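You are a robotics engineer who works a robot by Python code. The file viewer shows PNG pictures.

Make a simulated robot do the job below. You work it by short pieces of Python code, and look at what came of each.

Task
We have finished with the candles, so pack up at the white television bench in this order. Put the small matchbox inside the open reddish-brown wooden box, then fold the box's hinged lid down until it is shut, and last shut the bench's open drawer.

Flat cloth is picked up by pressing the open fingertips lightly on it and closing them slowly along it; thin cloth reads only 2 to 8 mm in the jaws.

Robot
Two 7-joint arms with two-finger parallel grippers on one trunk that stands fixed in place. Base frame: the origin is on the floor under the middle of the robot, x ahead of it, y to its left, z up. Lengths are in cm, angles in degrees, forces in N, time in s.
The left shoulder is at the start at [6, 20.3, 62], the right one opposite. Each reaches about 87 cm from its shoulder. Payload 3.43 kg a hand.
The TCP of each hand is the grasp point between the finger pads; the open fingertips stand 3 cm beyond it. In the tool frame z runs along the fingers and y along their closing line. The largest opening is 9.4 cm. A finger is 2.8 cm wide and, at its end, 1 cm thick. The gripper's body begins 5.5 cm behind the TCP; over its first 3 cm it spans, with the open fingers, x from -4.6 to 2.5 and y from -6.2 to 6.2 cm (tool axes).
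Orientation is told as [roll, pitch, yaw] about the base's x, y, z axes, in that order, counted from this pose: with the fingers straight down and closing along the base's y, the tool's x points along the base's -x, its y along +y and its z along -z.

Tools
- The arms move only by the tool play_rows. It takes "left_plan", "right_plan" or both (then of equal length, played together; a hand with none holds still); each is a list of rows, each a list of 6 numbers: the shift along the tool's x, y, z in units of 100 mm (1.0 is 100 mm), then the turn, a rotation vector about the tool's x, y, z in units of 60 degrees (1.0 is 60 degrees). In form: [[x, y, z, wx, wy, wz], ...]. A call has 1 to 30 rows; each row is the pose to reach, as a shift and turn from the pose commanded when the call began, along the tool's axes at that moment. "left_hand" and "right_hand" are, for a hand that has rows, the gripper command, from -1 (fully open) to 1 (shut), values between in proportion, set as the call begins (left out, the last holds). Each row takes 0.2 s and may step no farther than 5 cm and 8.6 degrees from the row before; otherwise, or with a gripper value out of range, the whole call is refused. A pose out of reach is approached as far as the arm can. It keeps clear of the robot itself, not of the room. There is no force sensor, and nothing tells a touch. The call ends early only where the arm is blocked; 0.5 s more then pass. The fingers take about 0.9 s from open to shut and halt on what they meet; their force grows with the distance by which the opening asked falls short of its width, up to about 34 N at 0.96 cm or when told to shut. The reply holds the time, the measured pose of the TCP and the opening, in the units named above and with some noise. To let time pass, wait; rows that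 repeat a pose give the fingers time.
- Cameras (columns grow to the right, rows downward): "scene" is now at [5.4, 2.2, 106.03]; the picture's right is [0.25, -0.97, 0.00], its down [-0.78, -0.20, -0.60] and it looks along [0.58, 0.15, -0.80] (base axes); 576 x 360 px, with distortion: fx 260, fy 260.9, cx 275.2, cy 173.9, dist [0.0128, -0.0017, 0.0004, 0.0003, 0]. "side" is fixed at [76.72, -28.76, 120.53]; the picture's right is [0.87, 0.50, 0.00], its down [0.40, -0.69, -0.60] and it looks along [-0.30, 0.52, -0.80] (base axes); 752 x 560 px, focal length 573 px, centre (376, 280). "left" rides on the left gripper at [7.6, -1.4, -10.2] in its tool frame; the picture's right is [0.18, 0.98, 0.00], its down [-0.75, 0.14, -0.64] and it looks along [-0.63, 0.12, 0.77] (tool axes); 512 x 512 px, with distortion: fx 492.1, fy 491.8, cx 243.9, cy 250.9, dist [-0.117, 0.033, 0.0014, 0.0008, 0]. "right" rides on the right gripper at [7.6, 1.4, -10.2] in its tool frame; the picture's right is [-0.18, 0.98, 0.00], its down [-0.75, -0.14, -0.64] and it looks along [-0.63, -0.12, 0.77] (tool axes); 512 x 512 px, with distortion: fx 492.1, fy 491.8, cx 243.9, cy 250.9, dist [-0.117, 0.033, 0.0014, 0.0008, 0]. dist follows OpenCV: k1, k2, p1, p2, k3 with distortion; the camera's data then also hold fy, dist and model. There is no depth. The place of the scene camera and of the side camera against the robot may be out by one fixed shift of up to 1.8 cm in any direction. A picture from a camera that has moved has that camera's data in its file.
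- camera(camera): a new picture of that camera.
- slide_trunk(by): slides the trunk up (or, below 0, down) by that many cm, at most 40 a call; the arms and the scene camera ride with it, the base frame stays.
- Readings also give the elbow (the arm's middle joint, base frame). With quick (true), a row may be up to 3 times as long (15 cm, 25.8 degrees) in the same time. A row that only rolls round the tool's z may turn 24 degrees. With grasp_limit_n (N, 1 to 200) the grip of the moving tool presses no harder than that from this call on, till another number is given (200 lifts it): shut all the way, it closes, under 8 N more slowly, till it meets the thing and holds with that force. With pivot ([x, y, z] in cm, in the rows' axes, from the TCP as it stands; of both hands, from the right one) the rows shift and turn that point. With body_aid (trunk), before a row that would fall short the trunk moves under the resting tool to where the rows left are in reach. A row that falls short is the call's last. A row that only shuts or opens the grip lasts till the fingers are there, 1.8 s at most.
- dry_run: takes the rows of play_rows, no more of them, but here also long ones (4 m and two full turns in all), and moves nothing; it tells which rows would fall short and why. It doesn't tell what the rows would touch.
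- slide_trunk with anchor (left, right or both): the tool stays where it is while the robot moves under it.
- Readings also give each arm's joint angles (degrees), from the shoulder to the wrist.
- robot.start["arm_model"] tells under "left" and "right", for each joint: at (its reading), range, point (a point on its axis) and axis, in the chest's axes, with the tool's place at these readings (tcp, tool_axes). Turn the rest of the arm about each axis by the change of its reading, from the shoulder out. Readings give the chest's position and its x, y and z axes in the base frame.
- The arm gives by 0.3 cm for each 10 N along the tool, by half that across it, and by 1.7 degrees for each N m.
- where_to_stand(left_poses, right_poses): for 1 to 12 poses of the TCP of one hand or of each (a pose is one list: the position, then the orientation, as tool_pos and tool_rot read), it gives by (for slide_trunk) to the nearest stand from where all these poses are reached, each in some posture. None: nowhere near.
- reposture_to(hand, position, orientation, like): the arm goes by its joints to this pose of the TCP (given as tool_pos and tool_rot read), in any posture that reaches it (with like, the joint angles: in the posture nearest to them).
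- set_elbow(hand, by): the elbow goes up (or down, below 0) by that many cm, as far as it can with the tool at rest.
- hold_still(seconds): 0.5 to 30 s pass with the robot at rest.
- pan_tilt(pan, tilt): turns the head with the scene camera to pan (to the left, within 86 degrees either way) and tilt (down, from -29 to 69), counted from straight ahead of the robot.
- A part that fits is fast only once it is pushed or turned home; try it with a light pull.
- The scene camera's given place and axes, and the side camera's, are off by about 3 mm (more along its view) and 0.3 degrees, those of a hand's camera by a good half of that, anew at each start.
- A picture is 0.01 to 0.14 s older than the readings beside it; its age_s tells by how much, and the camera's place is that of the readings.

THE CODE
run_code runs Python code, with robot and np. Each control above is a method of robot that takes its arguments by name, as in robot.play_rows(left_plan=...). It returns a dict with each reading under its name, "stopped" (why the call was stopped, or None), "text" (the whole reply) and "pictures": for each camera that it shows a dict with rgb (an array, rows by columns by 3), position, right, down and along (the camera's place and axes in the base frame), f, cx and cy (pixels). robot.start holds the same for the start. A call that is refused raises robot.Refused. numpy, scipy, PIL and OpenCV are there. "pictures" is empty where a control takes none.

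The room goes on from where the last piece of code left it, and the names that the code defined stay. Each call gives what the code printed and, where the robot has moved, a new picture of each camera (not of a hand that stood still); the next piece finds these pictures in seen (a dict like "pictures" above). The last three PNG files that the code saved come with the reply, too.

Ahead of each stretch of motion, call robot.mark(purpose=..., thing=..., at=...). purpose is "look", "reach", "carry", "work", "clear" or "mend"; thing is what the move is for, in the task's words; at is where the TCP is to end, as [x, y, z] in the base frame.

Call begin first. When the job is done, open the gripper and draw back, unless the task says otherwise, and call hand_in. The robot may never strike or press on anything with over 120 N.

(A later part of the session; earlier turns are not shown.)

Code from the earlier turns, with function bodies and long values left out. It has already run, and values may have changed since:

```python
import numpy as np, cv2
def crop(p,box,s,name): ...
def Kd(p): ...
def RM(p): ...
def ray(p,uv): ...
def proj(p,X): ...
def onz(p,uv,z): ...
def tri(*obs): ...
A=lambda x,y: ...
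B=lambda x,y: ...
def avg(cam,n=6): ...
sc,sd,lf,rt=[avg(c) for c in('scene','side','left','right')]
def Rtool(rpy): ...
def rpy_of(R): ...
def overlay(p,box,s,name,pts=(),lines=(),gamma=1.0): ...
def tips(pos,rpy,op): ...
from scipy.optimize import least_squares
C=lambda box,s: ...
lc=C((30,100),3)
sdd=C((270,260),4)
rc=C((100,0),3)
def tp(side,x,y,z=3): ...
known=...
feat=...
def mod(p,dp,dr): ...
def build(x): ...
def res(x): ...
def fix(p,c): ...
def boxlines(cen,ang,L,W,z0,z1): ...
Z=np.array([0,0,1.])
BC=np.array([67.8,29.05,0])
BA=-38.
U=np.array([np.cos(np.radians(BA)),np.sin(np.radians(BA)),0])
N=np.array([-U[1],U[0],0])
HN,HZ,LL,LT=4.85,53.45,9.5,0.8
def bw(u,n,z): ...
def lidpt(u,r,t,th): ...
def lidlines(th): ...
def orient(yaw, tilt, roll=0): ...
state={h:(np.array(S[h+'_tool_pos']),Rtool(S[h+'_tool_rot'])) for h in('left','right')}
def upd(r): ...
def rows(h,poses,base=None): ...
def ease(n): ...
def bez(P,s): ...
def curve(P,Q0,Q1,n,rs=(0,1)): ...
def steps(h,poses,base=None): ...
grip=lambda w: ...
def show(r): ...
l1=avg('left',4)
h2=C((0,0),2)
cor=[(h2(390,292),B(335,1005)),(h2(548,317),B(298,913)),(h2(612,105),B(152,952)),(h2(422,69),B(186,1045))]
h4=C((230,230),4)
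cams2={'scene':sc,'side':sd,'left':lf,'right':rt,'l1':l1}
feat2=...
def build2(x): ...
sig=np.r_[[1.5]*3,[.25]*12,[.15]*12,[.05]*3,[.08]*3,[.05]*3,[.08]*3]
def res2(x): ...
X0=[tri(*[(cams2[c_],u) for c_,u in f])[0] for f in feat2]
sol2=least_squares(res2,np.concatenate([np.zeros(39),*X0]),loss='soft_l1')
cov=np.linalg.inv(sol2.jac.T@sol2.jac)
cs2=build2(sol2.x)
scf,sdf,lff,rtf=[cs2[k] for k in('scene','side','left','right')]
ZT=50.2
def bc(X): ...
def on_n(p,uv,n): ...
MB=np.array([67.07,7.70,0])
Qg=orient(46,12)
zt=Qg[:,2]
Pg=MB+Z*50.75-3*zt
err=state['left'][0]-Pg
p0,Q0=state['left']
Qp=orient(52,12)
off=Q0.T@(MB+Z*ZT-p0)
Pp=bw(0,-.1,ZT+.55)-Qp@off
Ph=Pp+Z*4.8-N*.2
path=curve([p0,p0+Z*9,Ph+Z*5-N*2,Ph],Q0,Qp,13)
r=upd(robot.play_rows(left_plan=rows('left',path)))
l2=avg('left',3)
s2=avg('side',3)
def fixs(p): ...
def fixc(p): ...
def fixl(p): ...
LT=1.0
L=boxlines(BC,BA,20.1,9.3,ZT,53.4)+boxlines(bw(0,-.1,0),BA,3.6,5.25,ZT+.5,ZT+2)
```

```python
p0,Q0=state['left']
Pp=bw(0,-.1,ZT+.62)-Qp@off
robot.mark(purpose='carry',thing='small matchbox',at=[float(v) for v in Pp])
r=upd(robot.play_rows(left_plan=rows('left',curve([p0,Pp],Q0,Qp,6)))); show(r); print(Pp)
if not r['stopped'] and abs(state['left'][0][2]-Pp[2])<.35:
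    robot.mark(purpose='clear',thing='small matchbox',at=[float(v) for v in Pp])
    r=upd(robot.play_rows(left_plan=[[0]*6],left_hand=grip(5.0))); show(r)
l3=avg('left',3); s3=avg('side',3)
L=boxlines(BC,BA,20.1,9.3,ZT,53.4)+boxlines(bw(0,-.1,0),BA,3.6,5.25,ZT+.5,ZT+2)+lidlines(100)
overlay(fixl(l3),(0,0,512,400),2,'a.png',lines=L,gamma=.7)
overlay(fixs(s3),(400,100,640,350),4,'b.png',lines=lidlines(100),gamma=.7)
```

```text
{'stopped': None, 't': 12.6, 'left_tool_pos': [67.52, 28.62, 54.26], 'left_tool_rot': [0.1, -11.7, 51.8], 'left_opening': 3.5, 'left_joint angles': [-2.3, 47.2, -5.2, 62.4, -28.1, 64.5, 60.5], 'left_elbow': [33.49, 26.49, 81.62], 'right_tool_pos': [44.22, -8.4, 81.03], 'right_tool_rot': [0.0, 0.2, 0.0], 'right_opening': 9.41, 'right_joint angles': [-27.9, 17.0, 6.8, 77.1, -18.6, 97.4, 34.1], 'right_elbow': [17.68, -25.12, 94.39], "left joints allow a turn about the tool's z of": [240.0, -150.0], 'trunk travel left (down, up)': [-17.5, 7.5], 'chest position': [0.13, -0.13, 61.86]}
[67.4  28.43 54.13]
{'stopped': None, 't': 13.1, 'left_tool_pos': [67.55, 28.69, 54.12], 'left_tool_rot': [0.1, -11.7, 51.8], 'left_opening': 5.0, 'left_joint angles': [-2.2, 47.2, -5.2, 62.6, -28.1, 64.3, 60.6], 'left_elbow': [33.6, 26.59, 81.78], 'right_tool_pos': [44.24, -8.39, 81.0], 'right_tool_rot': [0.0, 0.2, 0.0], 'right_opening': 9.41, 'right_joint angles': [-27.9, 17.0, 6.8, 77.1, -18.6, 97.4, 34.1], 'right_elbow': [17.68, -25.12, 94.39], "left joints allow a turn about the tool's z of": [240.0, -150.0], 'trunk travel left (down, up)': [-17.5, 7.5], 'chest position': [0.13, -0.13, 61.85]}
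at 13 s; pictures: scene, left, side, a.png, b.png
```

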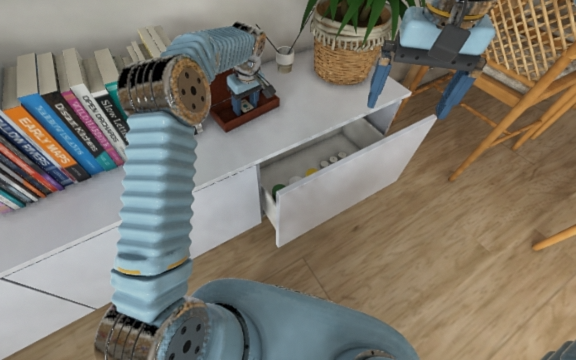

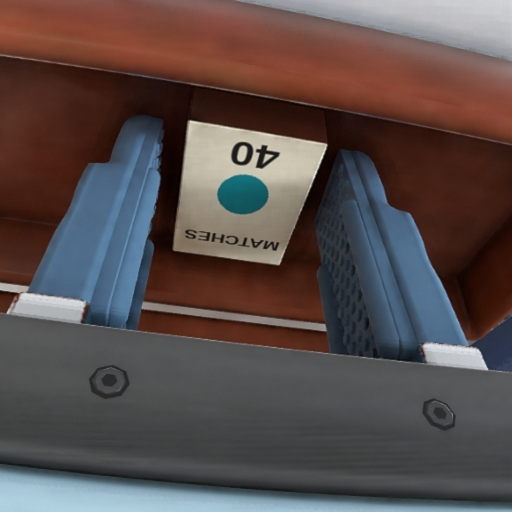

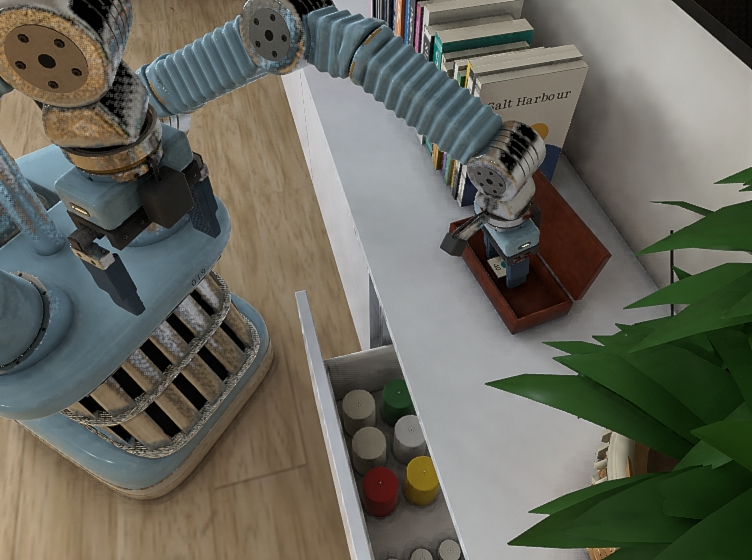

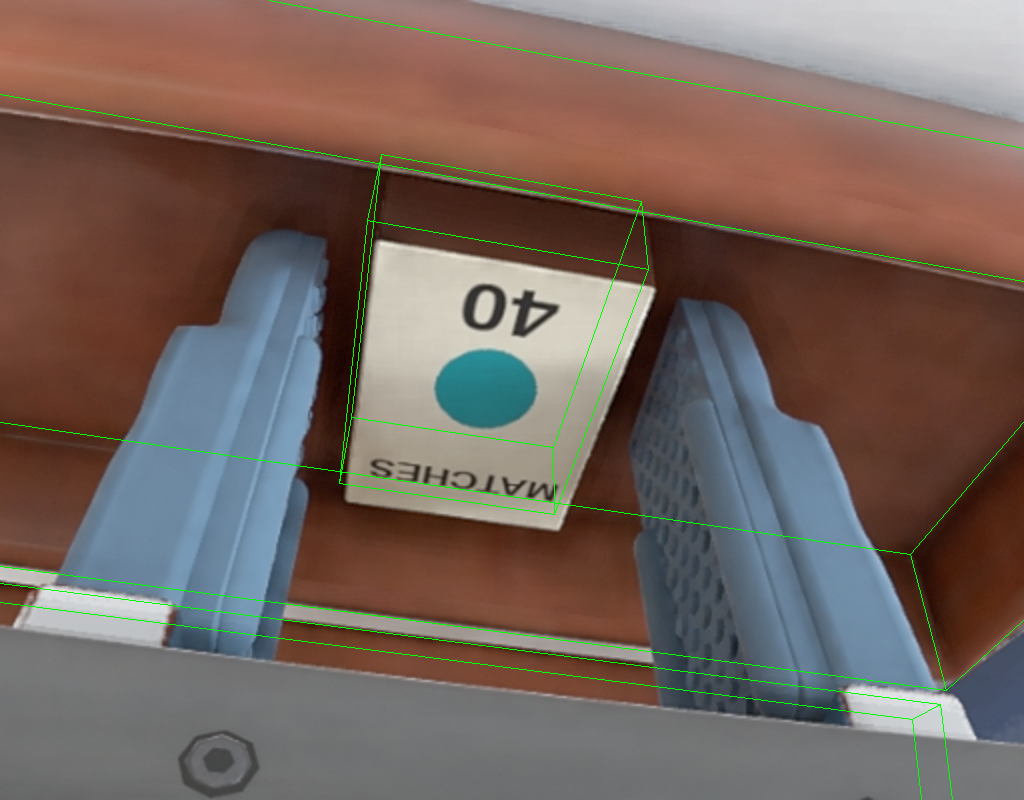

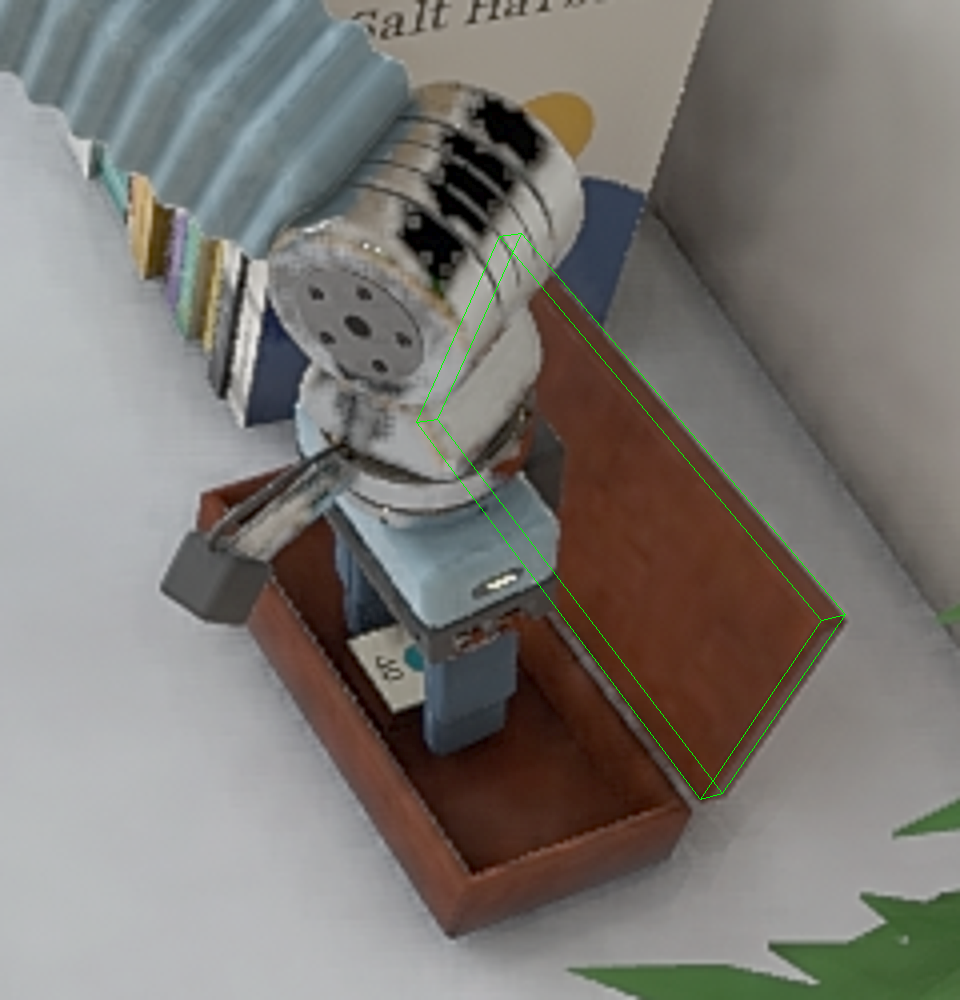

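```python
from scipy.interpolate import CubicSpline, PchipInterpolator
def boxpts(x,y,z,st=.35):
    g=[np.linspace(a_,b_,max(2,int(abs(b_-a_)/st)+1)) for a_,b_ in(x,y,z)]
    return np.array(np.meshgrid(*g)).reshape(3,-1).T
def handpts(w):
    d={}
    for nm,sg in(('f+',1),('f-',-1)):
        d[nm]=np.r_[boxpts((-1.4,1.4),(sg*w/2,sg*(w/2+1.1)),(1,3)),boxpts((-1.5,1.5),(sg*w/2,sg*(w/2+2)),(-5.5,1),.5)]
    d['body']=np.r_[boxpts((-2.8,2.8),(-6.2,6.2),(-11,-5.5),.8),boxpts((-5,-2.5),(-2.5,2.5),(-11,-5.5),.8),boxpts((-5.5,5.5),(-5.5,5.5),(-26,-11),1.4)]
    d['cam']=boxpts((5.5,11.3),(-4,1.2),(-14,-8.5),.8)
    return d
def sdbox(X,o,ax,lo,hi):
    q=(X-o)@np.array(ax).T; lo=np.array(lo);hi=np.array(hi); d=np.maximum(lo-q,q-hi)
    return (np.linalg.norm(np.maximum(d,0),axis=1)+np.minimum(d.max(1),0)).min()
bu=np.array([.7071,-.7071,0]); bn=np.array([.7071,.7071,0])
def clear(p,Q,w,th):
    a_=np.radians(th); rdir=-N*np.cos(a_)+Z*np.sin(a_); tdir=N*np.sin(a_)+Z*np.cos(a_)
    hp={k:p+v@Q.T for k,v in handpts(w).items()}; al=np.concatenate(list(hp.values()))
    o={}
    for k in('f+','f-','body'): o['lid/'+k]=sdbox(hp[k],bw(0,HN,HZ),[U,rdir,tdir],(-10,.15,0),(10,LL,LT))
    o['walls']=min(sdbox(al,BC,[U,N,Z],(-10,n0,ZT),(10,n1,53.4)) for n0,n1 in((-4.65,-4.1),(4.1,4.65)))
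    o['match']=sdbox(al,BC,[U,N,Z],(-1.85,-2.5,50.7),(1.75,2.8,52.3))
    o['books']=sdbox(al,np.array([56,38.55,0]),[bu,bn,Z],(-50,-1,ZT),(0,17,75.5)); o['bench']=al[:,2].min()-ZT
    return {k:round(float(v),1) for k,v in o.items()}
U0=1.0; ROLL=-90; SA=1.8
def tilt_of(th): return float(np.interp(th,[0,50,100],[40,40,26]))
def foldpose(th,w=4.0,gap=0.,sa=SA,t=None):
    t=tilt_of(th) if t is None else t; tr=np.radians(t); d=N*np.sin(tr)-Z*np.cos(tr); e=N*np.cos(tr)+Z*np.sin(tr)
    Tf=lidpt(U0,LL,LT,th)+sa*d if t-(90-th)>=0 else lidpt(U0,LL-sa,LT,th)
    return Tf+gap*e-w/2*e-3*d, orient(52,t,ROLL)
Ps,Qs=foldpose(100,gap=.35); print(bc(Ps),Ps)
p0,Q0=state['left']; b0=bc(p0); bs=bc(Ps); print(b0)
kn=[0,4,8,12,15,19]
W=np.array([b0,[b0[0],b0[1]-.7,58.3],[.3,-1.0,63.3],[.8,.6,66.1],[U0,3.2,66.2],bs])
sp=CubicSpline(kn,W,bc_type='clamped')
rl=PchipInterpolator([0,3,4,5,13,14,15,16,19],[0,0,-4,-11.5,-76,-83.5,-88.5,-90,-90]); tl=PchipInterpolator([0,3,15,19],[11.7,12.5,26,26])
path=[(bw(*sp(i)),orient(52,float(tl(i)),float(rl(i)))) for i in range(1,20)]
print(steps('left',path))
for p,Q in path: print(bc(p),clear(p,Q,5,100))
fold=[foldpose(th) for th in np.arange(100,-1,-10)]
for th,(p,Q) in zip(np.arange(100,-1,-10),fold): print(th,bc(p),clear(p,Q,4,th))
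print(robot.dry_run(left_plan=rows('left',path+fold))['text'])
```

```text
[ 1.    5.48 62.99] [71.96 32.75 62.99]
[ 0.02 -0.44 54.12]
(np.float64(1.4959902864228596), np.float64(8.385659006798031))
[ 0.02 -0.52 54.5 ] {'lid/f+': 3.7, 'lid/f-': 3.7, 'lid/body': 2.9, 'walls': 2.2, 'match': 0.6, 'books': 8.8, 'bench': 1.1}
[ 0.01 -0.71 55.47] {'lid/f+': 3.7, 'lid/f-': 3.7, 'lid/body': 3.3, 'walls': 2.3, 'match': 0.6, 'books': 8.8, 'bench': 2.0}
[ 0.01 -0.94 56.82] {'lid/f+': 3.8, 'lid/f-': 3.8, 'lid/body': 3.8, 'walls': 2.4, 'match': 1.4, 'books': 8.8, 'bench': 3.4}
[ 0.02 -1.14 58.3 ] {'lid/f+': 4.0, 'lid/f-': 4.4, 'lid/body': 4.4, 'walls': 2.6, 'match': 2.8, 'books': 9.0, 'bench': 4.8}
[ 0.06 -1.24 59.73] {'lid/f+': 4.0, 'lid/f-': 5.1, 'lid/body': 5.2, 'walls': 3.3, 'match': 4.1, 'books': 9.2, 'bench': 6.1}
[ 0.12 -1.24 61.05] {'lid/f+': 3.8, 'lid/f-': 5.6, 'lid/body': 6.3, 'walls': 4.3, 'match': 5.3, 'books': 9.0, 'bench': 7.3}
[ 0.2  -1.16 62.24] {'lid/f+': 3.5, 'lid/f-': 6.0, 'lid/body': 7.4, 'walls': 5.2, 'match': 6.3, 'books': 8.8, 'bench': 8.3}
[ 0.3 -1.  63.3] {'lid/f+': 3.2, 'lid/f-': 6.3, 'lid/body': 8.4, 'walls': 6.1, 'match': 7.2, 'books': 8.9, 'bench': 9.2}
[ 0.42 -0.77 64.21] {'lid/f+': 2.9, 'lid/f-': 6.5, 'lid/body': 9.3, 'walls': 6.9, 'match': 7.9, 'books': 8.8, 'bench': 10.0}
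[ 0.55 -0.46 64.97] {'lid/f+': 2.5, 'lid/f-': 6.6, 'lid/body': 10.1, 'walls': 7.5, 'match': 8.5, 'books': 8.6, 'bench': 10.6}
[ 0.68 -0.01 65.6 ] {'lid/f+': 2.4, 'lid/f-': 6.5, 'lid/body': 10.6, 'walls': 8.1, 'match': 9.0, 'books': 8.7, 'bench': 11.1}
[ 0.8  0.6 66.1] {'lid/f+': 2.4, 'lid/f-': 6.2, 'lid/body': 10.9, 'walls': 8.7, 'match': 9.5, 'books': 7.1, 'bench': 11.6}
[ 0.89  1.38 66.46] {'lid/f+': 2.5, 'lid/f-': 5.7, 'lid/body': 11.0, 'walls': 9.3, 'match': 9.8, 'books': 5.7, 'bench': 11.9}
[ 0.96  2.28 66.55] {'lid/f+': 2.2, 'lid/f-': 4.9, 'lid/body': 10.7, 'walls': 9.6, 'match': 9.9, 'books': 4.9, 'bench': 12.0}
[ 1.   3.2 66.2] {'lid/f+': 1.8, 'lid/f-': 4.1, 'lid/body': 10.0, 'walls': 9.0, 'match': 9.6, 'books': 4.8, 'bench': 11.7}
[ 1.02  4.07 65.35] {'lid/f+': 1.1, 'lid/f-': 3.1, 'lid/body': 8.9, 'walls': 7.9, 'match': 8.8, 'books': 4.7, 'bench': 10.9}
[ 1.01  4.79 64.29] {'lid/f+': 0.8, 'lid/f-': 2.2, 'lid/body': 7.6, 'walls': 6.7, 'match': 7.7, 'books': 4.6, 'bench': 9.8}
[ 1.01  5.29 63.37] {'lid/f+': 0.9, 'lid/f-': 1.5, 'lid/body': 6.5, 'walls': 5.7, 'match': 6.8, 'books': 4.5, 'bench': 8.9}
[ 1.    5.48 62.99] {'lid/f+': 0.9, 'lid/f-': 1.3, 'lid/body': 6.1, 'walls': 5.3, 'match': 6.5, 'books': 4.5, 'bench': 8.5}
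100 [ 1.    5.16 62.83] {'lid/f+': 0.1, 'lid/f-': 1.2, 'lid/body': 6.1, 'walls': 5.4, 'match': 6.5, 'books': 4.5, 'bench': 8.6}
90 [ 1.    3.52 63.04] {'lid/f+': 0.1, 'lid/f-': 1.6, 'lid/body': 6.2, 'walls': 5.8, 'match': 6.6, 'books': 4.8, 'bench': 8.7}
80 [ 1.    1.85 62.95] {'lid/f+': 0.1, 'lid/f-': 2.1, 'lid/body': 6.3, 'walls': 6.3, 'match': 6.5, 'books': 5.0, 'bench': 8.6}
70 [ 1.    0.21 62.58] {'lid/f+': 0.0, 'lid/f-': 2.4, 'lid/body': 6.5, 'walls': 6.0, 'match': 6.1, 'books': 5.7, 'bench': 8.2}
60 [ 1.   -1.35 61.92] {'lid/f+': 0.0, 'lid/f-': 2.7, 'lid/body': 6.6, 'walls': 4.7, 'match': 5.4, 'books': 6.9, 'bench': 7.5}
50 [ 1.   -2.79 61.  ] {'lid/f+': 0.0, 'lid/f-': 3.0, 'lid/body': 6.7, 'walls': 3.4, 'match': 4.5, 'books': 8.2, 'bench': 6.5}
40 [ 1.   -3.87 60.18] {'lid/f+': 0.0, 'lid/f-': 2.7, 'lid/body': 6.7, 'walls': 2.5, 'match': 4.0, 'books': 9.1, 'bench': 5.7}
30 [ 1.   -4.78 59.18] {'lid/f+': 0.0, 'lid/f-': 2.4, 'lid/body': 6.8, 'walls': 1.6, 'match': 3.7, 'books': 9.9, 'bench': 4.7}
20 [ 1.   -5.5  58.04] {'lid/f+': 0.0, 'lid/f-': 2.2, 'lid/body': 6.9, 'walls': 1.1, 'match': 3.4, 'books': 10.5, 'bench': 3.5}
10 [ 1.   -6.02 56.78] {'lid/f+': -0.0, 'lid/f-': 2.1, 'lid/body': 7.1, 'walls': 1.0, 'match': 3.3, 'books': 11.0, 'bench': 2.3}
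0 [ 1.   -6.31 55.46] {'lid/f+': 0.0, 'lid/f-': 2.0, 'lid/body': 7.3, 'walls': 1.3, 'match': 2.2, 'books': 11.2, 'bench': 1.0}
every row is in reach
at 13 s; pictures: scene, side
```

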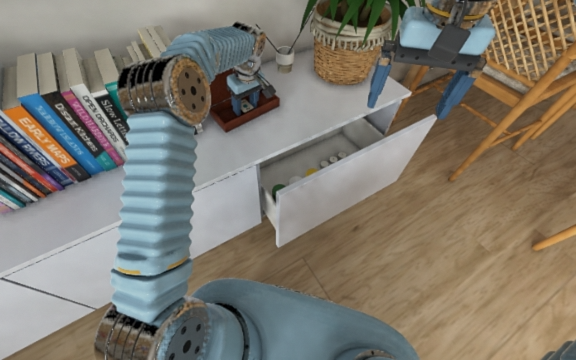

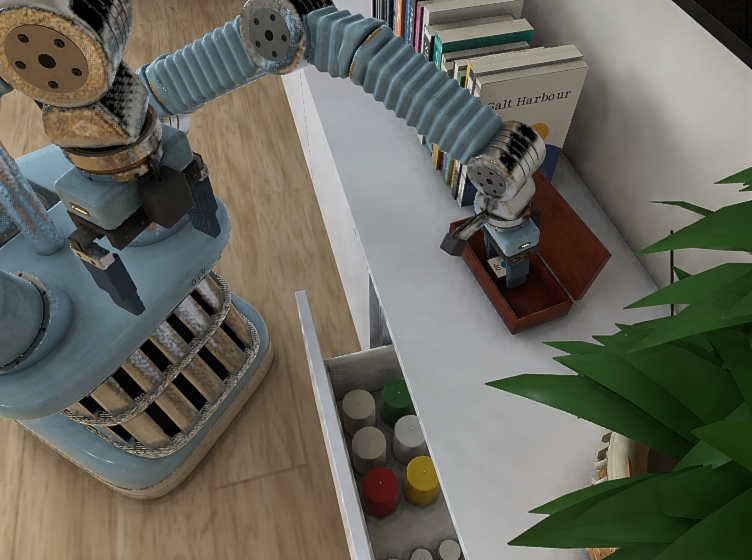

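```python
Ps,Qs=foldpose(100,gap=.5); bs=bc(Ps)
W=np.array([b0,[b0[0],b0[1]-.7,58.3],[.3,-1.0,63.3],[.8,.8,66.2],[U0,3.55,66.3],bs])
sp=CubicSpline(kn,W,bc_type='clamped')
path=[(bw(*sp(i)),orient(52,float(tl(i)),float(rl(i)))) for i in range(1,20)]
print(steps('left',path),[clear(p,Q,5,100)['lid/f+'] for p,Q in path])
robot.mark(purpose='reach',thing="the box's hinged lid",at=[float(v) for v in Ps])
r=upd(robot.play_rows(left_plan=rows('left',path))); show(r); print(Ps,rpy_of(Qs))
l4=avg('left',3); s4=avg('side',3)
overlay(fixl(l4),(0,0,512,400),2,'a.png',lines=lidlines(100)+boxlines(BC,BA,20.1,9.3,ZT,53.4),gamma=.7)
overlay(fixs(s4),(400,100,640,350),4,'b.png',gamma=.7)
```

```text
(np.float64(1.494151936779709), np.float64(8.385659006798031)) [3.7, 3.7, 3.8, 4.0, 4.0, 3.8, 3.5, 3.2, 2.9, 2.5, 2.3, 2.4, 2.5, 2.2, 1.9, 1.3, 1.1, 1.0, 1.0]
{'stopped': None, 't': 17.3, 'left_tool_pos': [72.06, 32.88, 62.94], 'left_tool_rot': [25.8, -0.1, -37.9], 'left_opening': 5.0, 'left_joint angles': [-0.2, 49.3, 3.4, 45.8, -45.1, 72.3, -29.3], 'left_elbow': [34.48, 26.7, 80.44], 'right_tool_pos': [44.24, -8.41, 80.93], 'right_tool_rot': [0.0, 0.2, 0.0], 'right_opening': 9.41, 'right_joint angles': [-27.9, 17.0, 6.8, 77.1, -18.6, 97.4, 34.1], 'right_elbow': [17.68, -25.12, 94.39], "left joints allow a turn about the tool's z of": [140.0, -210.0], 'trunk travel left (down, up)': [-17.5, 7.5], 'chest position': [0.15, -0.12, 61.85]}
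[72.04 32.86 63.05] [ 26.   0. -38.]
at 17 s; pictures: scene, left, side, a.png, b.png
```

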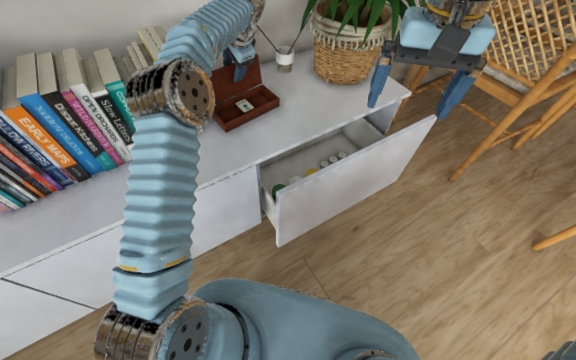

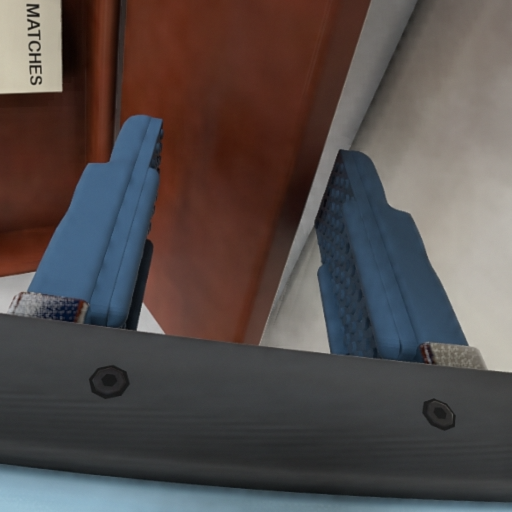

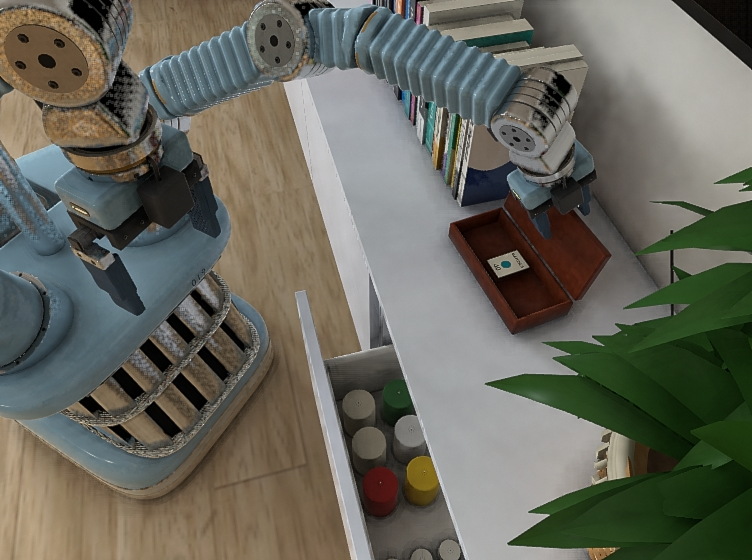

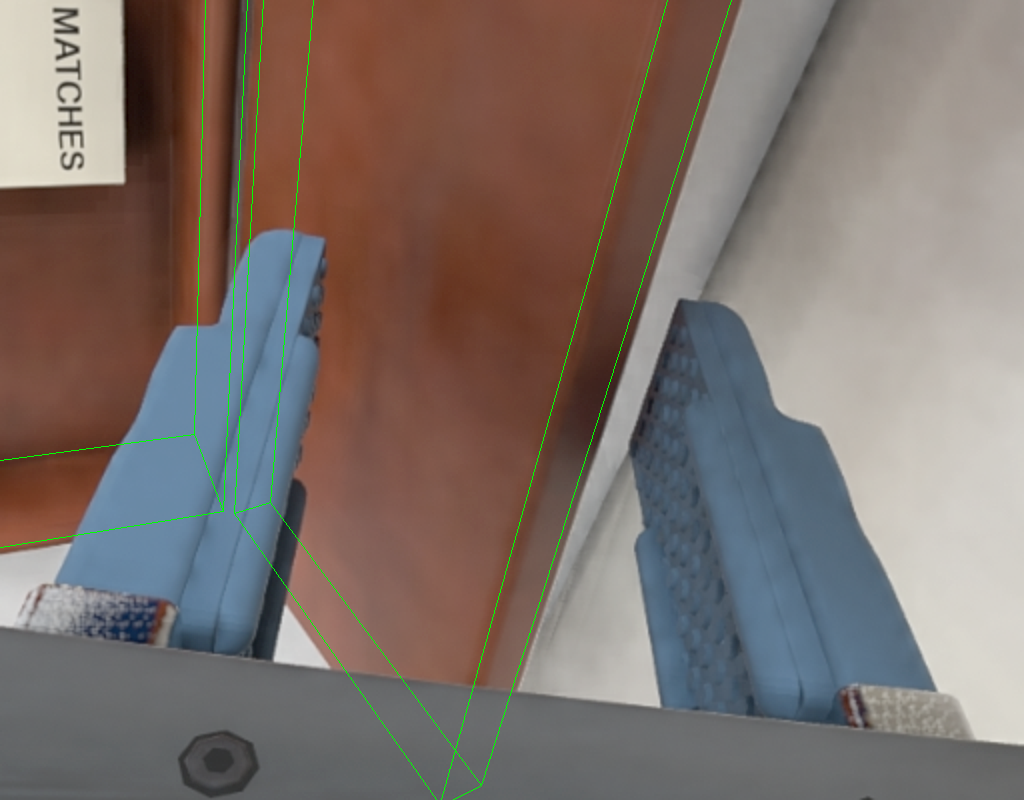

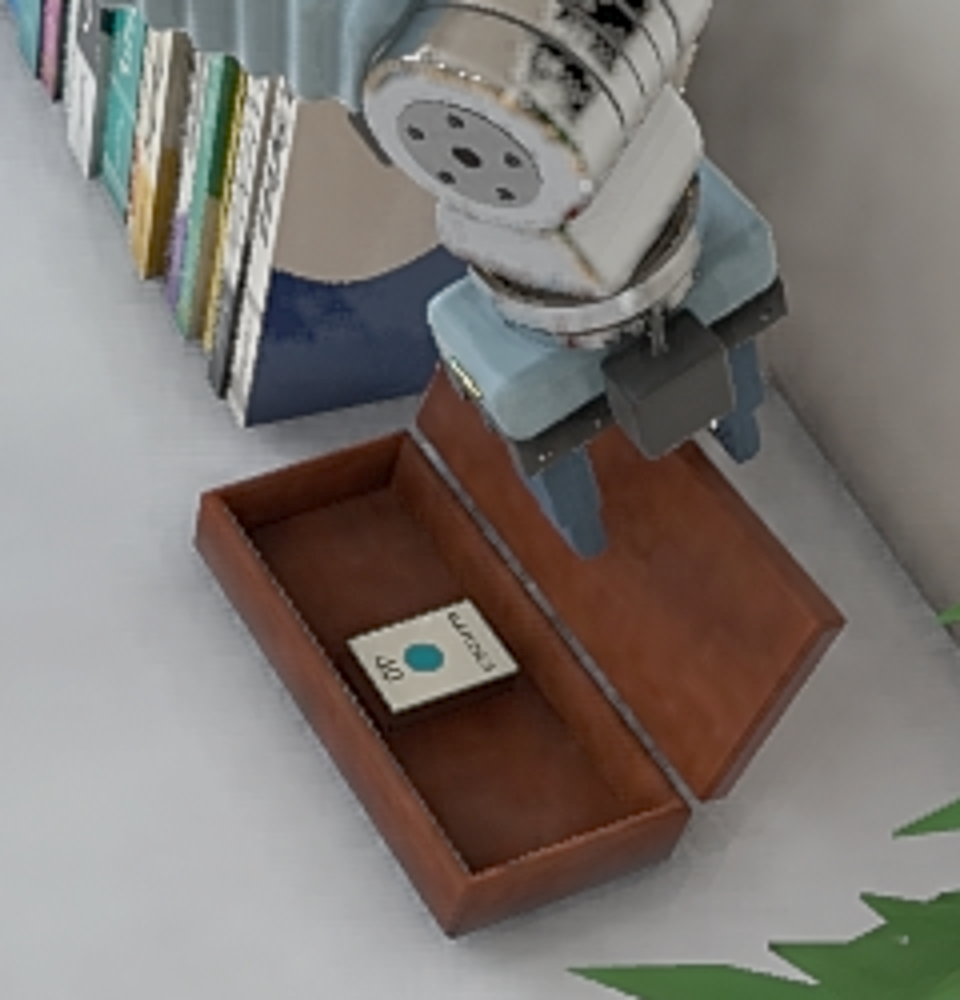

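```python
WF=3.6
ths=105-(105-52)*ease(11)
def fp(th):
    if th<=100: return foldpose(th,w=WF)
    return foldpose(100,w=WF,gap=.3*(th-100)/5)
path=[fp(t) for t in ths]; print(steps('left',path),bc(state['left'][0]),bc(path[0][0]))
robot.mark(purpose='work',thing="the box's hinged lid",at=[float(v) for v in path[-1][0]])
r=upd(robot.play_rows(left_plan=rows('left',path),left_hand=grip(WF))); show(r); print(path[-1][0],rpy_of(path[-1][1]))
l5=avg('left',3); s5=avg('side',3)
overlay(fixl(l5),(0,0,512,400),2,'a.png',lines=lidlines(52)+boxlines(BC,BA,20.1,9.3,ZT,53.4),gamma=.7)
overlay(fixs(s5),(400,100,640,350),4,'b.png',lines=lidlines(52)[:2]+boxlines(BC,BA,20.1,9.3,ZT,53.4)[:1],gamma=.7)
```

```text
(np.float64(1.269034936134371), np.float64(2.1119521999755384)) [ 1.    5.64 62.94] [ 1.    5.55 63.02]
{'stopped': None, 't': 20.2, 'left_tool_pos': [66.95, 26.38, 61.35], 'left_tool_rot': [39.5, 0.0, -37.9], 'left_opening': 3.73, 'left_joint angles': [-11.8, 38.0, -3.0, 80.2, -63.5, 59.5, 0.9], 'left_elbow': [29.62, 24.32, 86.91], 'right_tool_pos': [44.24, -8.44, 80.93], 'right_tool_rot': [0.0, 0.2, 0.0], 'right_opening': 9.41, 'right_joint angles': [-27.9, 17.0, 6.8, 77.1, -18.6, 97.3, 34.1], 'right_elbow': [17.68, -25.12, 94.39], "left joints allow a turn about the tool's z of": [170.0, -240.0], 'trunk travel left (down, up)': [-17.5, 7.5], 'chest position': [0.13, 0.1, 61.96]}
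[67.13 26.57 61.34] [ 39.44  -0.   -38.  ]
at 20 s; pictures: scene, left, side, a.png, b.png
```

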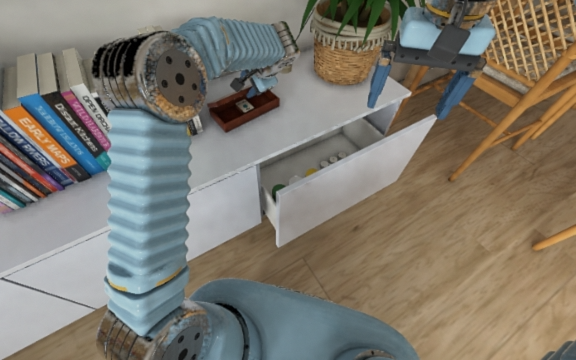

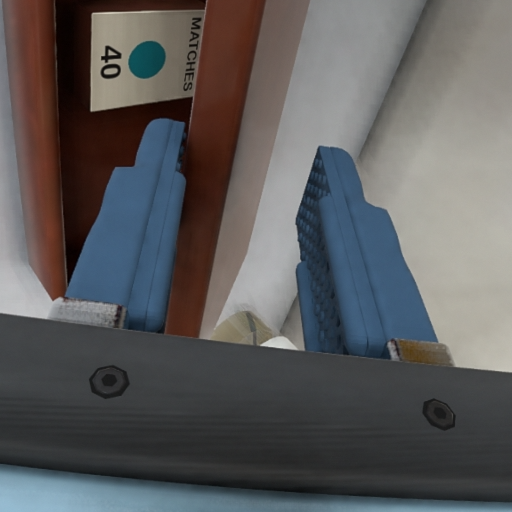

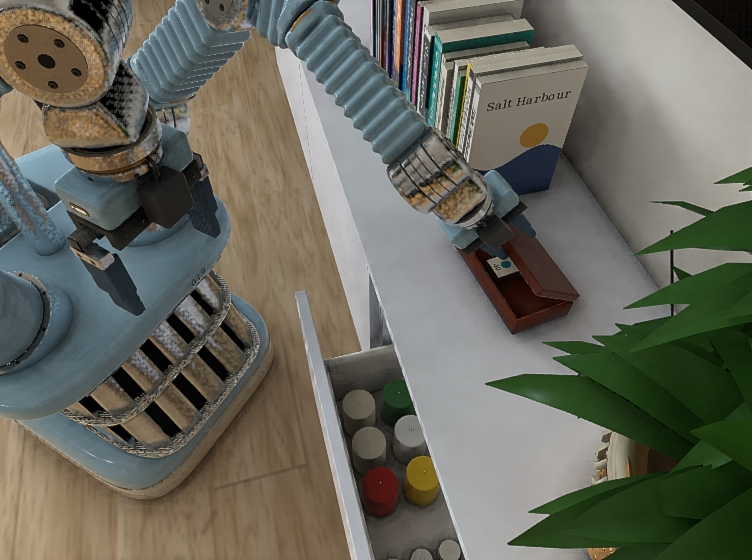

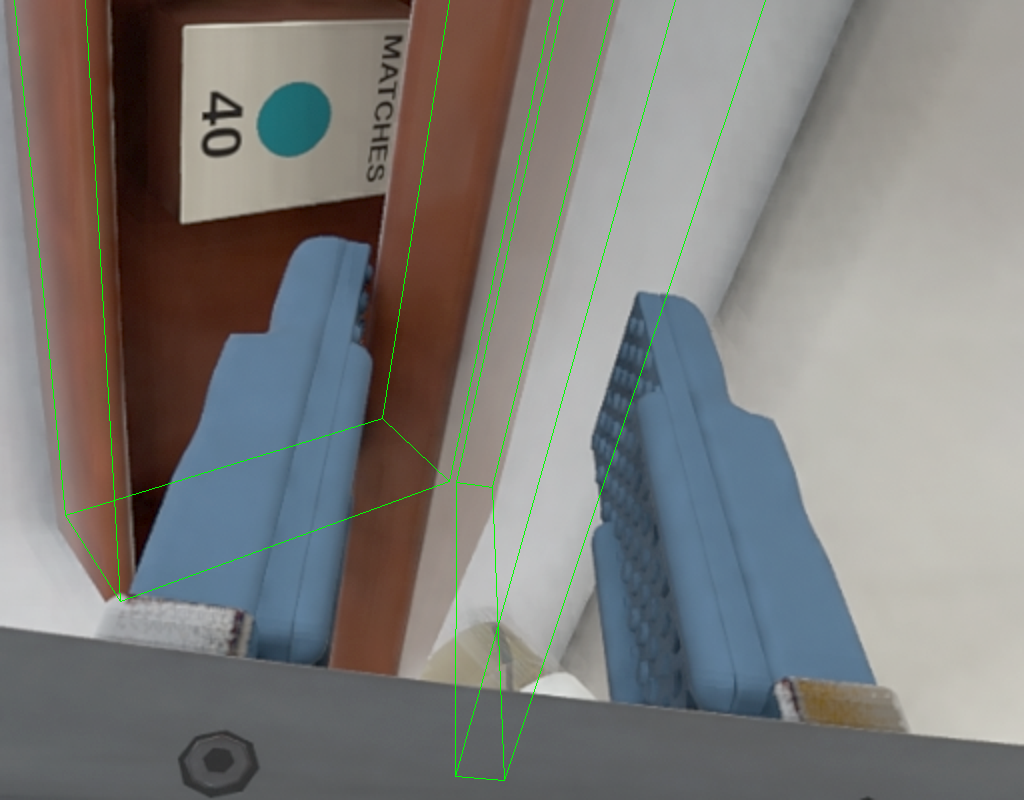

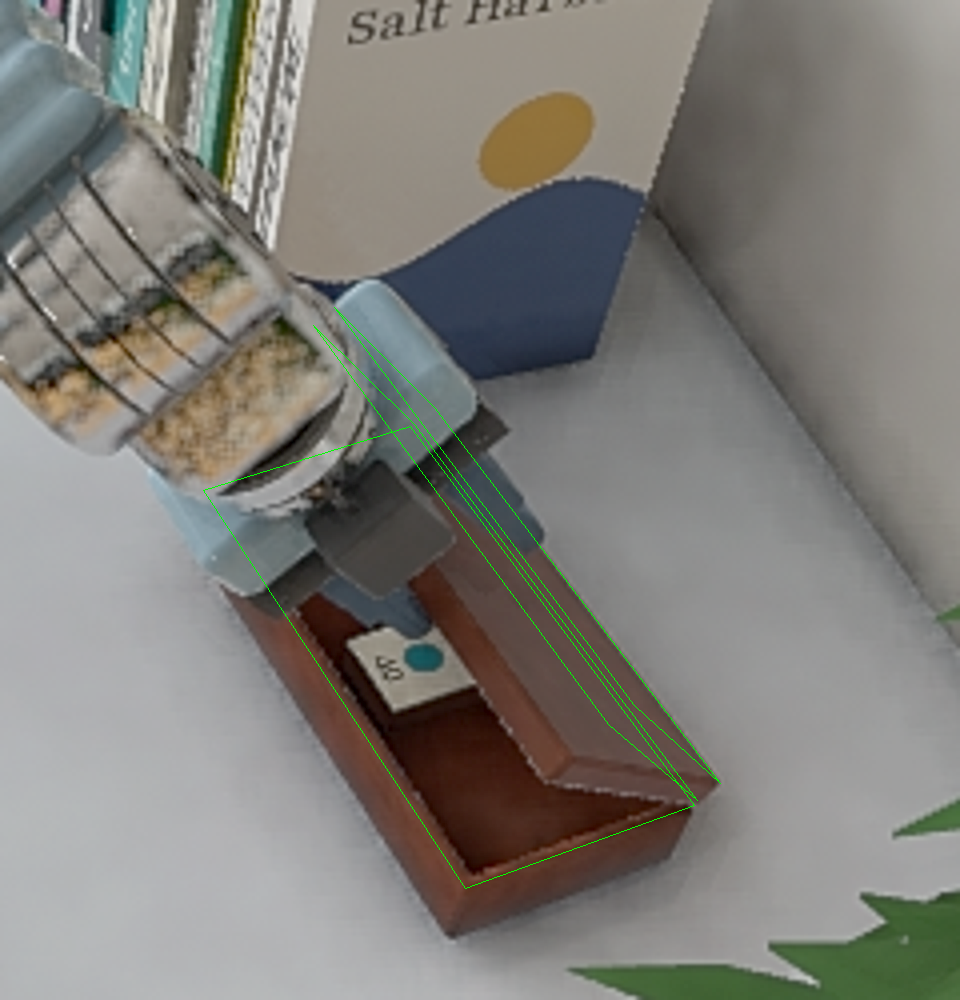

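```python
p0,Q0=state['left']; w=3.73
def de(t): tr=np.radians(t); return N*np.sin(tr)-Z*np.cos(tr), N*np.cos(tr)+Z*np.sin(tr)
d,e=de(39.5); Tn0=bc(p0+3*d-w/2*e); print(Tn0)
K=np.array([Tn0[1:],[-3.1,56.4],[-3.8,55.15],[-4.4,54.35],[-5.0,53.9],[-5.8,53.7]])
sl=np.r_[0,np.cumsum(np.linalg.norm(np.diff(K,axis=0),axis=1))]; spn=CubicSpline(sl,K)
path=[]
for s in ease(11):
    t=39.5+5.5*min(1,s/.7); d,e=de(t); n_,z_=spn(s*sl[-1])
    path.append((bw(U0,n_,z_)-3*d+w/2*e,orient(52,t,ROLL)))
    c_=clear(*path[-1],w,0); print(round(n_,2),round(z_,2),c_['walls'],c_['lid/f+'],c_['match'],c_['bench'])
print(steps('left',path), robot.dry_run(left_plan=rows('left',path))['text'])
robot.mark(purpose='work',thing="the box's hinged lid",at=[float(v) for v in path[-1][0]])
r=upd(robot.play_rows(left_plan=rows('left',path))); show(r); print(path[-1][0],rpy_of(path[-1][1]))
l6=avg('left',3); s6=avg('side',3)
overlay(fixl(l6),(0,0,512,400),2,'a.png',gamma=.7)
overlay(fixs(s6),(420,170,600,350),5,'b.png',lines=lidlines(0)[1:2]+boxlines(BC,BA,20.1,9.3,ZT,53.4)[1:2],gamma=.7)
```

```text
[ 0.97 -2.16 57.85]
-2.23 57.76 3.8 5.7 4.8 6.9
-2.44 57.49 3.5 5.4 4.5 6.6
-2.73 57.04 3.0 5.0 4.2 6.1
-3.08 56.45 2.3 4.5 3.7 5.5
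-3.45 55.76 1.6 3.8 3.2 4.8
-3.86 55.05 0.9 3.2 2.9 4.1
-4.33 54.42 0.5 2.6 2.8 3.4
-4.86 53.98 0.6 2.2 2.9 3.0
-5.34 53.76 0.8 2.0 3.2 2.8
-5.68 53.7 1.1 1.9 3.5 2.7
-5.8 53.7 1.2 1.9 3.6 2.7
(np.float64(0.86470825056108), np.float64(1.1181880150043957)) every row is in reach
{'stopped': None, 't': 23.1, 'left_tool_pos': [64.65, 23.36, 57.14], 'left_tool_rot': [44.9, 0.1, -37.9], 'left_opening': 3.77, 'left_joint angles': [-17.9, 39.3, -7.2, 91.7, -73.5, 56.6, 18.3], 'left_elbow': [29.41, 21.84, 87.44], 'right_tool_pos': [44.24, -8.45, 80.93], 'right_tool_rot': [0.0, 0.2, 0.0], 'right_opening': 9.41, 'right_joint angles': [-27.9, 17.0, 6.8, 77.1, -18.6, 97.3, 34.1], 'right_elbow': [17.68, -25.12, 94.39], "left joints allow a turn about the tool's z of": [190.0, -240.0], 'trunk travel left (down, up)': [-17.5, 7.5], 'chest position': [0.12, 0.09, 61.96]}
[64.52 23.23 57.14] [ 45.   0. -38.]
at 23 s; pictures: scene, left, side, a.png, b.png
```

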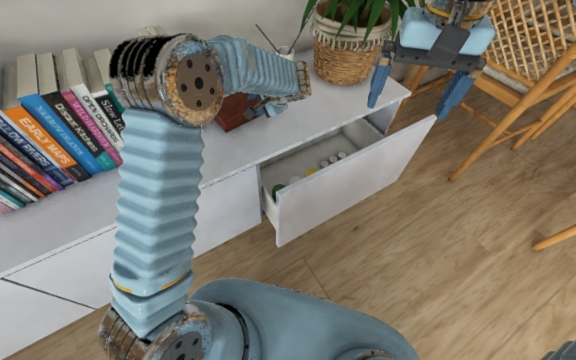

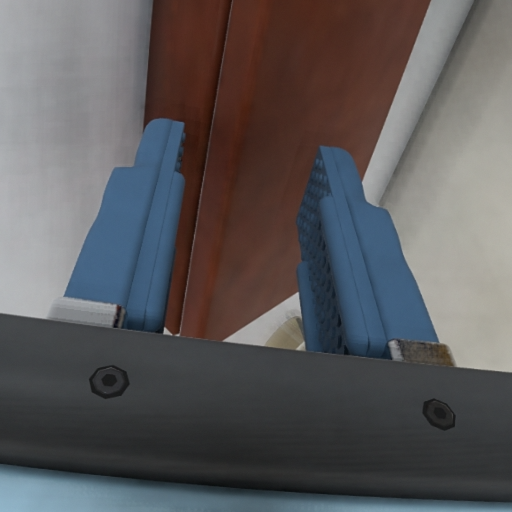

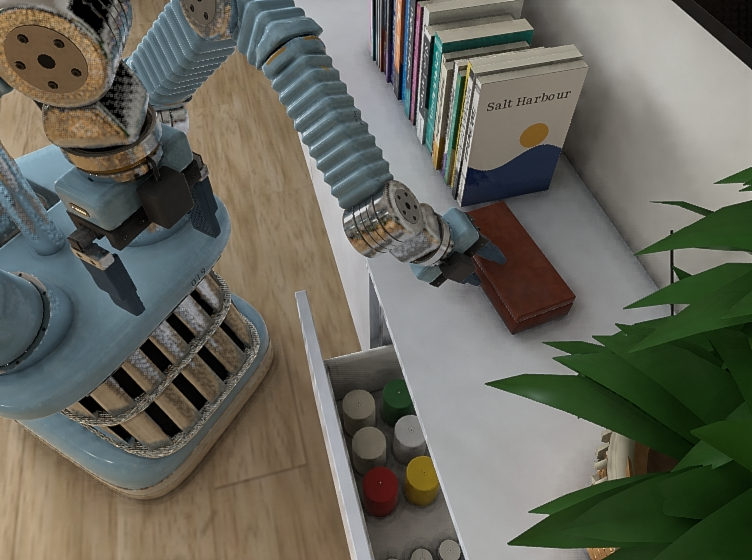

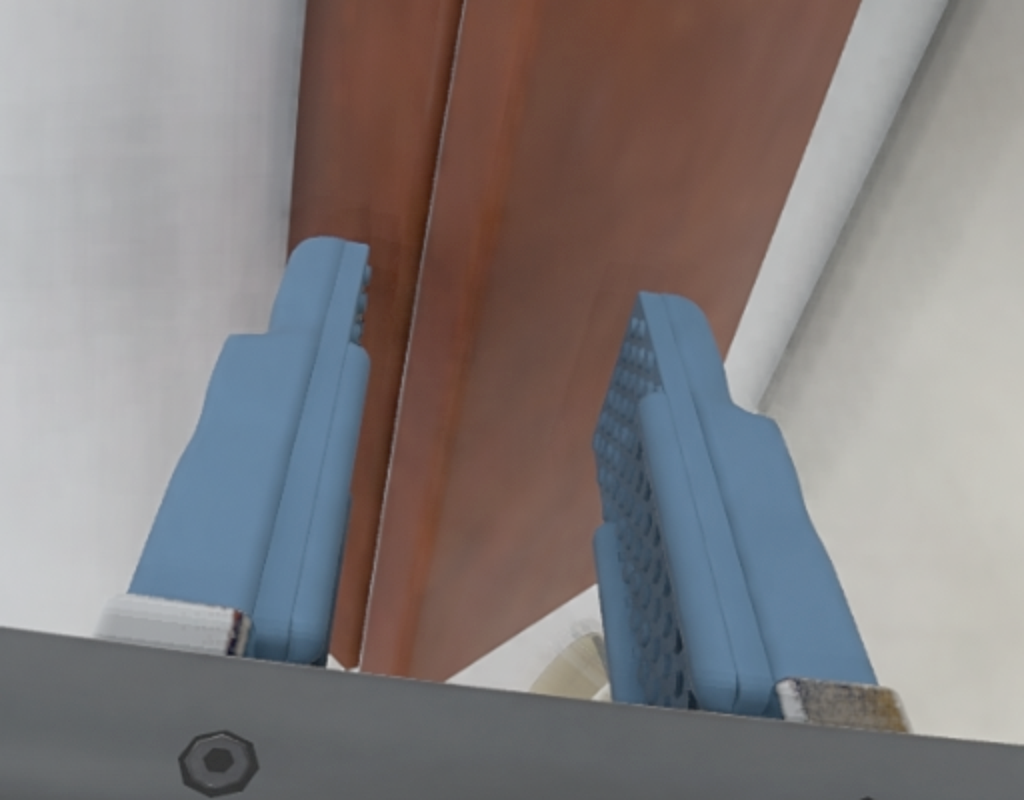

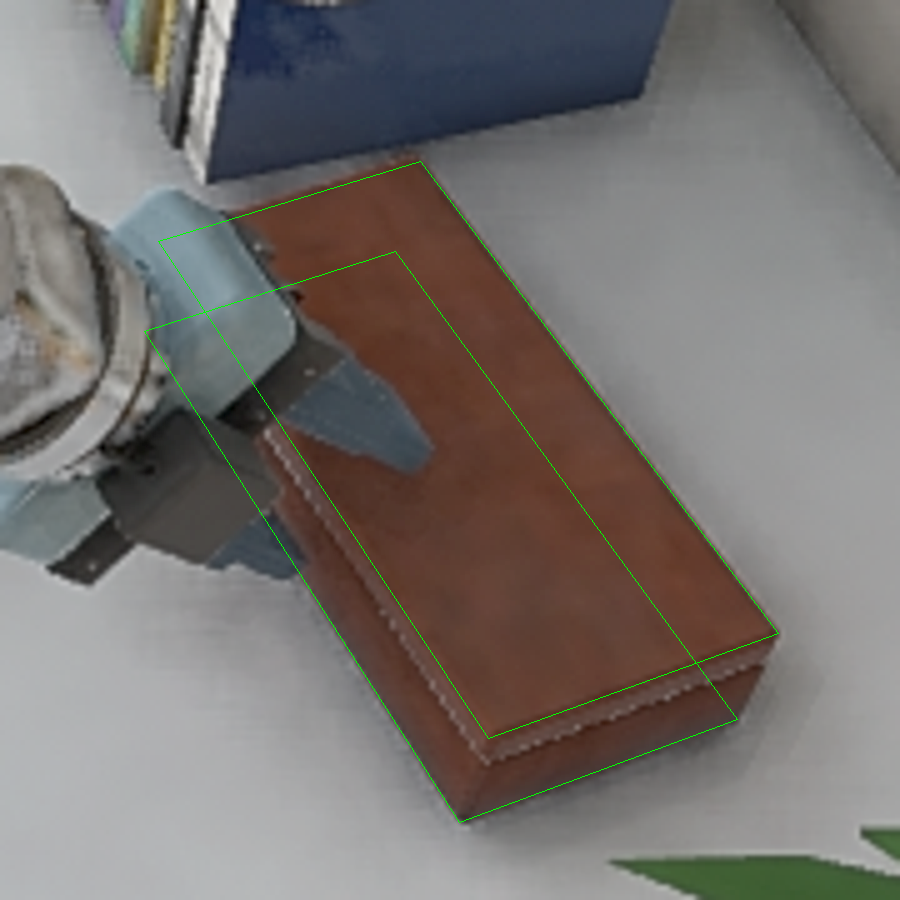

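```python
p0,Q0=state['left']
Pe=np.array([54.,24.,71.]); Qe=orient(52,18,ROLL)
path=curve([p0,p0-2.5*N+5*Z,Pe],Q0,Qe,9,(.1,1)); print(steps('left',path))
cl=[clear(p,Q,9.4,0) for p,Q in path]; print({k:min(c_[k] for c_ in cl) for k in cl[0]})
dr=robot.dry_run(left_plan=rows('left',path))['text']; print(dr)
if dr.startswith('every'):
    robot.mark(purpose='clear',thing='reddish-brown wooden box',at=[float(v) for v in Pe])
    r=upd(robot.play_rows(left_plan=rows('left',path),left_hand=-1)); show(r)
bb=lambda X:np.array([X@bu,X@bn,X[2]])
c=C((240,80),6); a=C((0,20),5)
for nm,o in {'dr TL back':[(scf,c(224,668)),(sdf,sdd(145,121))],'dr TL front':[(scf,c(240,697)),(sdf,sdd(101,130))],'dr TR front':[(scf,c(1185,226)),(rtf,rc(95,993))],'dr BR':[(scf,c(938,604)),(rtf,rc(192,560))],'nb top':[(scf,c(98,513)),(sdf,sdd(391,48))]}.items():
    X,e_=tri(*o); print(nm,bb(X),e_)
print([bb(X) for X in[onz(sdf,sdd(101,130),48.3),onz(sdf,sdd(330,1195),48.3),onz(scf,c(1185,226),48.3),onz(rtf,rc(95,993),48.3),onz(rtf,rc(895,0),48.3)]])
print([bb(X) for X in[onz(scf,c(0,522),ZT),onz(scf,c(1028,74),ZT),onz(scf,a(512,1040),ZT),onz(sdf,sdd(395,10),ZT),onz(sdf,sdd(790,1190),ZT),onz(rtf,rc(500,945),ZT),onz(rtf,rc(1235,222),ZT),onz(rtf,rc(920,548),ZT)]])
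s7=avg('side',4); c7=avg('scene',4)
def bq(u,n,z): return bu*u+bn*n+Z*z
def front(n,u0=21.1,u1=80.9,z0=13,z1=48.3): return [[bq(u,n,z1) for u in np.linspace(u0,u1,8)]+[bq(u,n,z0) for u in np.linspace(u1,u0,8)]+[bq(u0,n,z1)]]
L=front(36.7)+front(48.45,-39,20.8)+[[bq(u,48.45,ZT) for u in np.linspace(-30,81,12)]]
overlay(fixs(s7),(260,160,500,560),3,'a.png',lines=L)
overlay(fixc(c7),(180,60,450,270),5,'b.png',lines=L)
overlay(rtf,(100,0,512,360),3,'c.png',lines=[[bq(u,36.7,48.3) for u in np.linspace(28,81,12)],[bq(u,48.45,ZT) for u in np.linspace(28,81,12)],[bq(u,48.45,48.4) for u in np.linspace(28,81,12)]])
```

```text
(np.float64(3.094561823384), np.float64(5.190204653789688))
{'lid/f+': 4.4, 'lid/f-': 3.5, 'lid/body': 9.2, 'walls': 3.2, 'match': 5.4, 'books': 7.8, 'bench': 1.2}
every row is in reach
{'stopped': None, 't': 25.3, 'left_tool_pos': [53.93, 23.86, 70.93], 'left_tool_rot': [18.2, -0.1, -38.2], 'left_opening': 9.4, 'left_joint angles': [-11.8, 17.3, 3.2, 88.9, -38.6, 74.4, -14.4], 'left_elbow': [19.28, 28.43, 93.08], 'right_tool_pos': [44.24, -8.42, 80.93], 'right_tool_rot': [0.0, 0.2, 0.0], 'right_opening': 9.41, 'right_joint angles': [-27.9, 17.1, 6.8, 77.1, -18.6, 97.3, 34.0], 'right_elbow': [17.87, -25.13, 94.27], "left joints allow a turn about the tool's z of": [160.0, -190.0], 'trunk travel left (down, up)': [-17.5, 7.5], 'chest position': [0.1, 0.11, 61.96]}
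dr TL back [21.24 38.33 48.23] [0.07, 0.07]
dr TL front [21.12 36.68 48.16] [0.0, 0.0]
dr TR front [82.25 37.18 46.91] [0.1, 0.1]
dr BR [80.66 36.56 12.65] [0.04, 0.04]
nb top [20.44 48.42 48.51] [0.02, 0.02]
[array([21.23, 36.67, 48.3 ]), array([60.11, 36.26, 48.3 ]), array([80.44, 36.4 , 48.3 ]), array([80.55, 36.74, 48.3 ]), array([31.09, 36.48, 48.3 ])]
[array([15.86, 48.93, 50.2 ]), array([80.71, 48.61, 50.2 ]), array([-18.8 ,  48.79,  50.2 ]), array([19.92, 48.75, 50.2 ]), array([63.73, 48.67, 50.2 ]), array([66.13, 48.43, 50.2 ]), array([29.47, 48.19, 50.2 ]), array([42.84, 48.65, 50.2 ])]
at 25 s; pictures: scene, left, side, a.png, b.png, c.png
```

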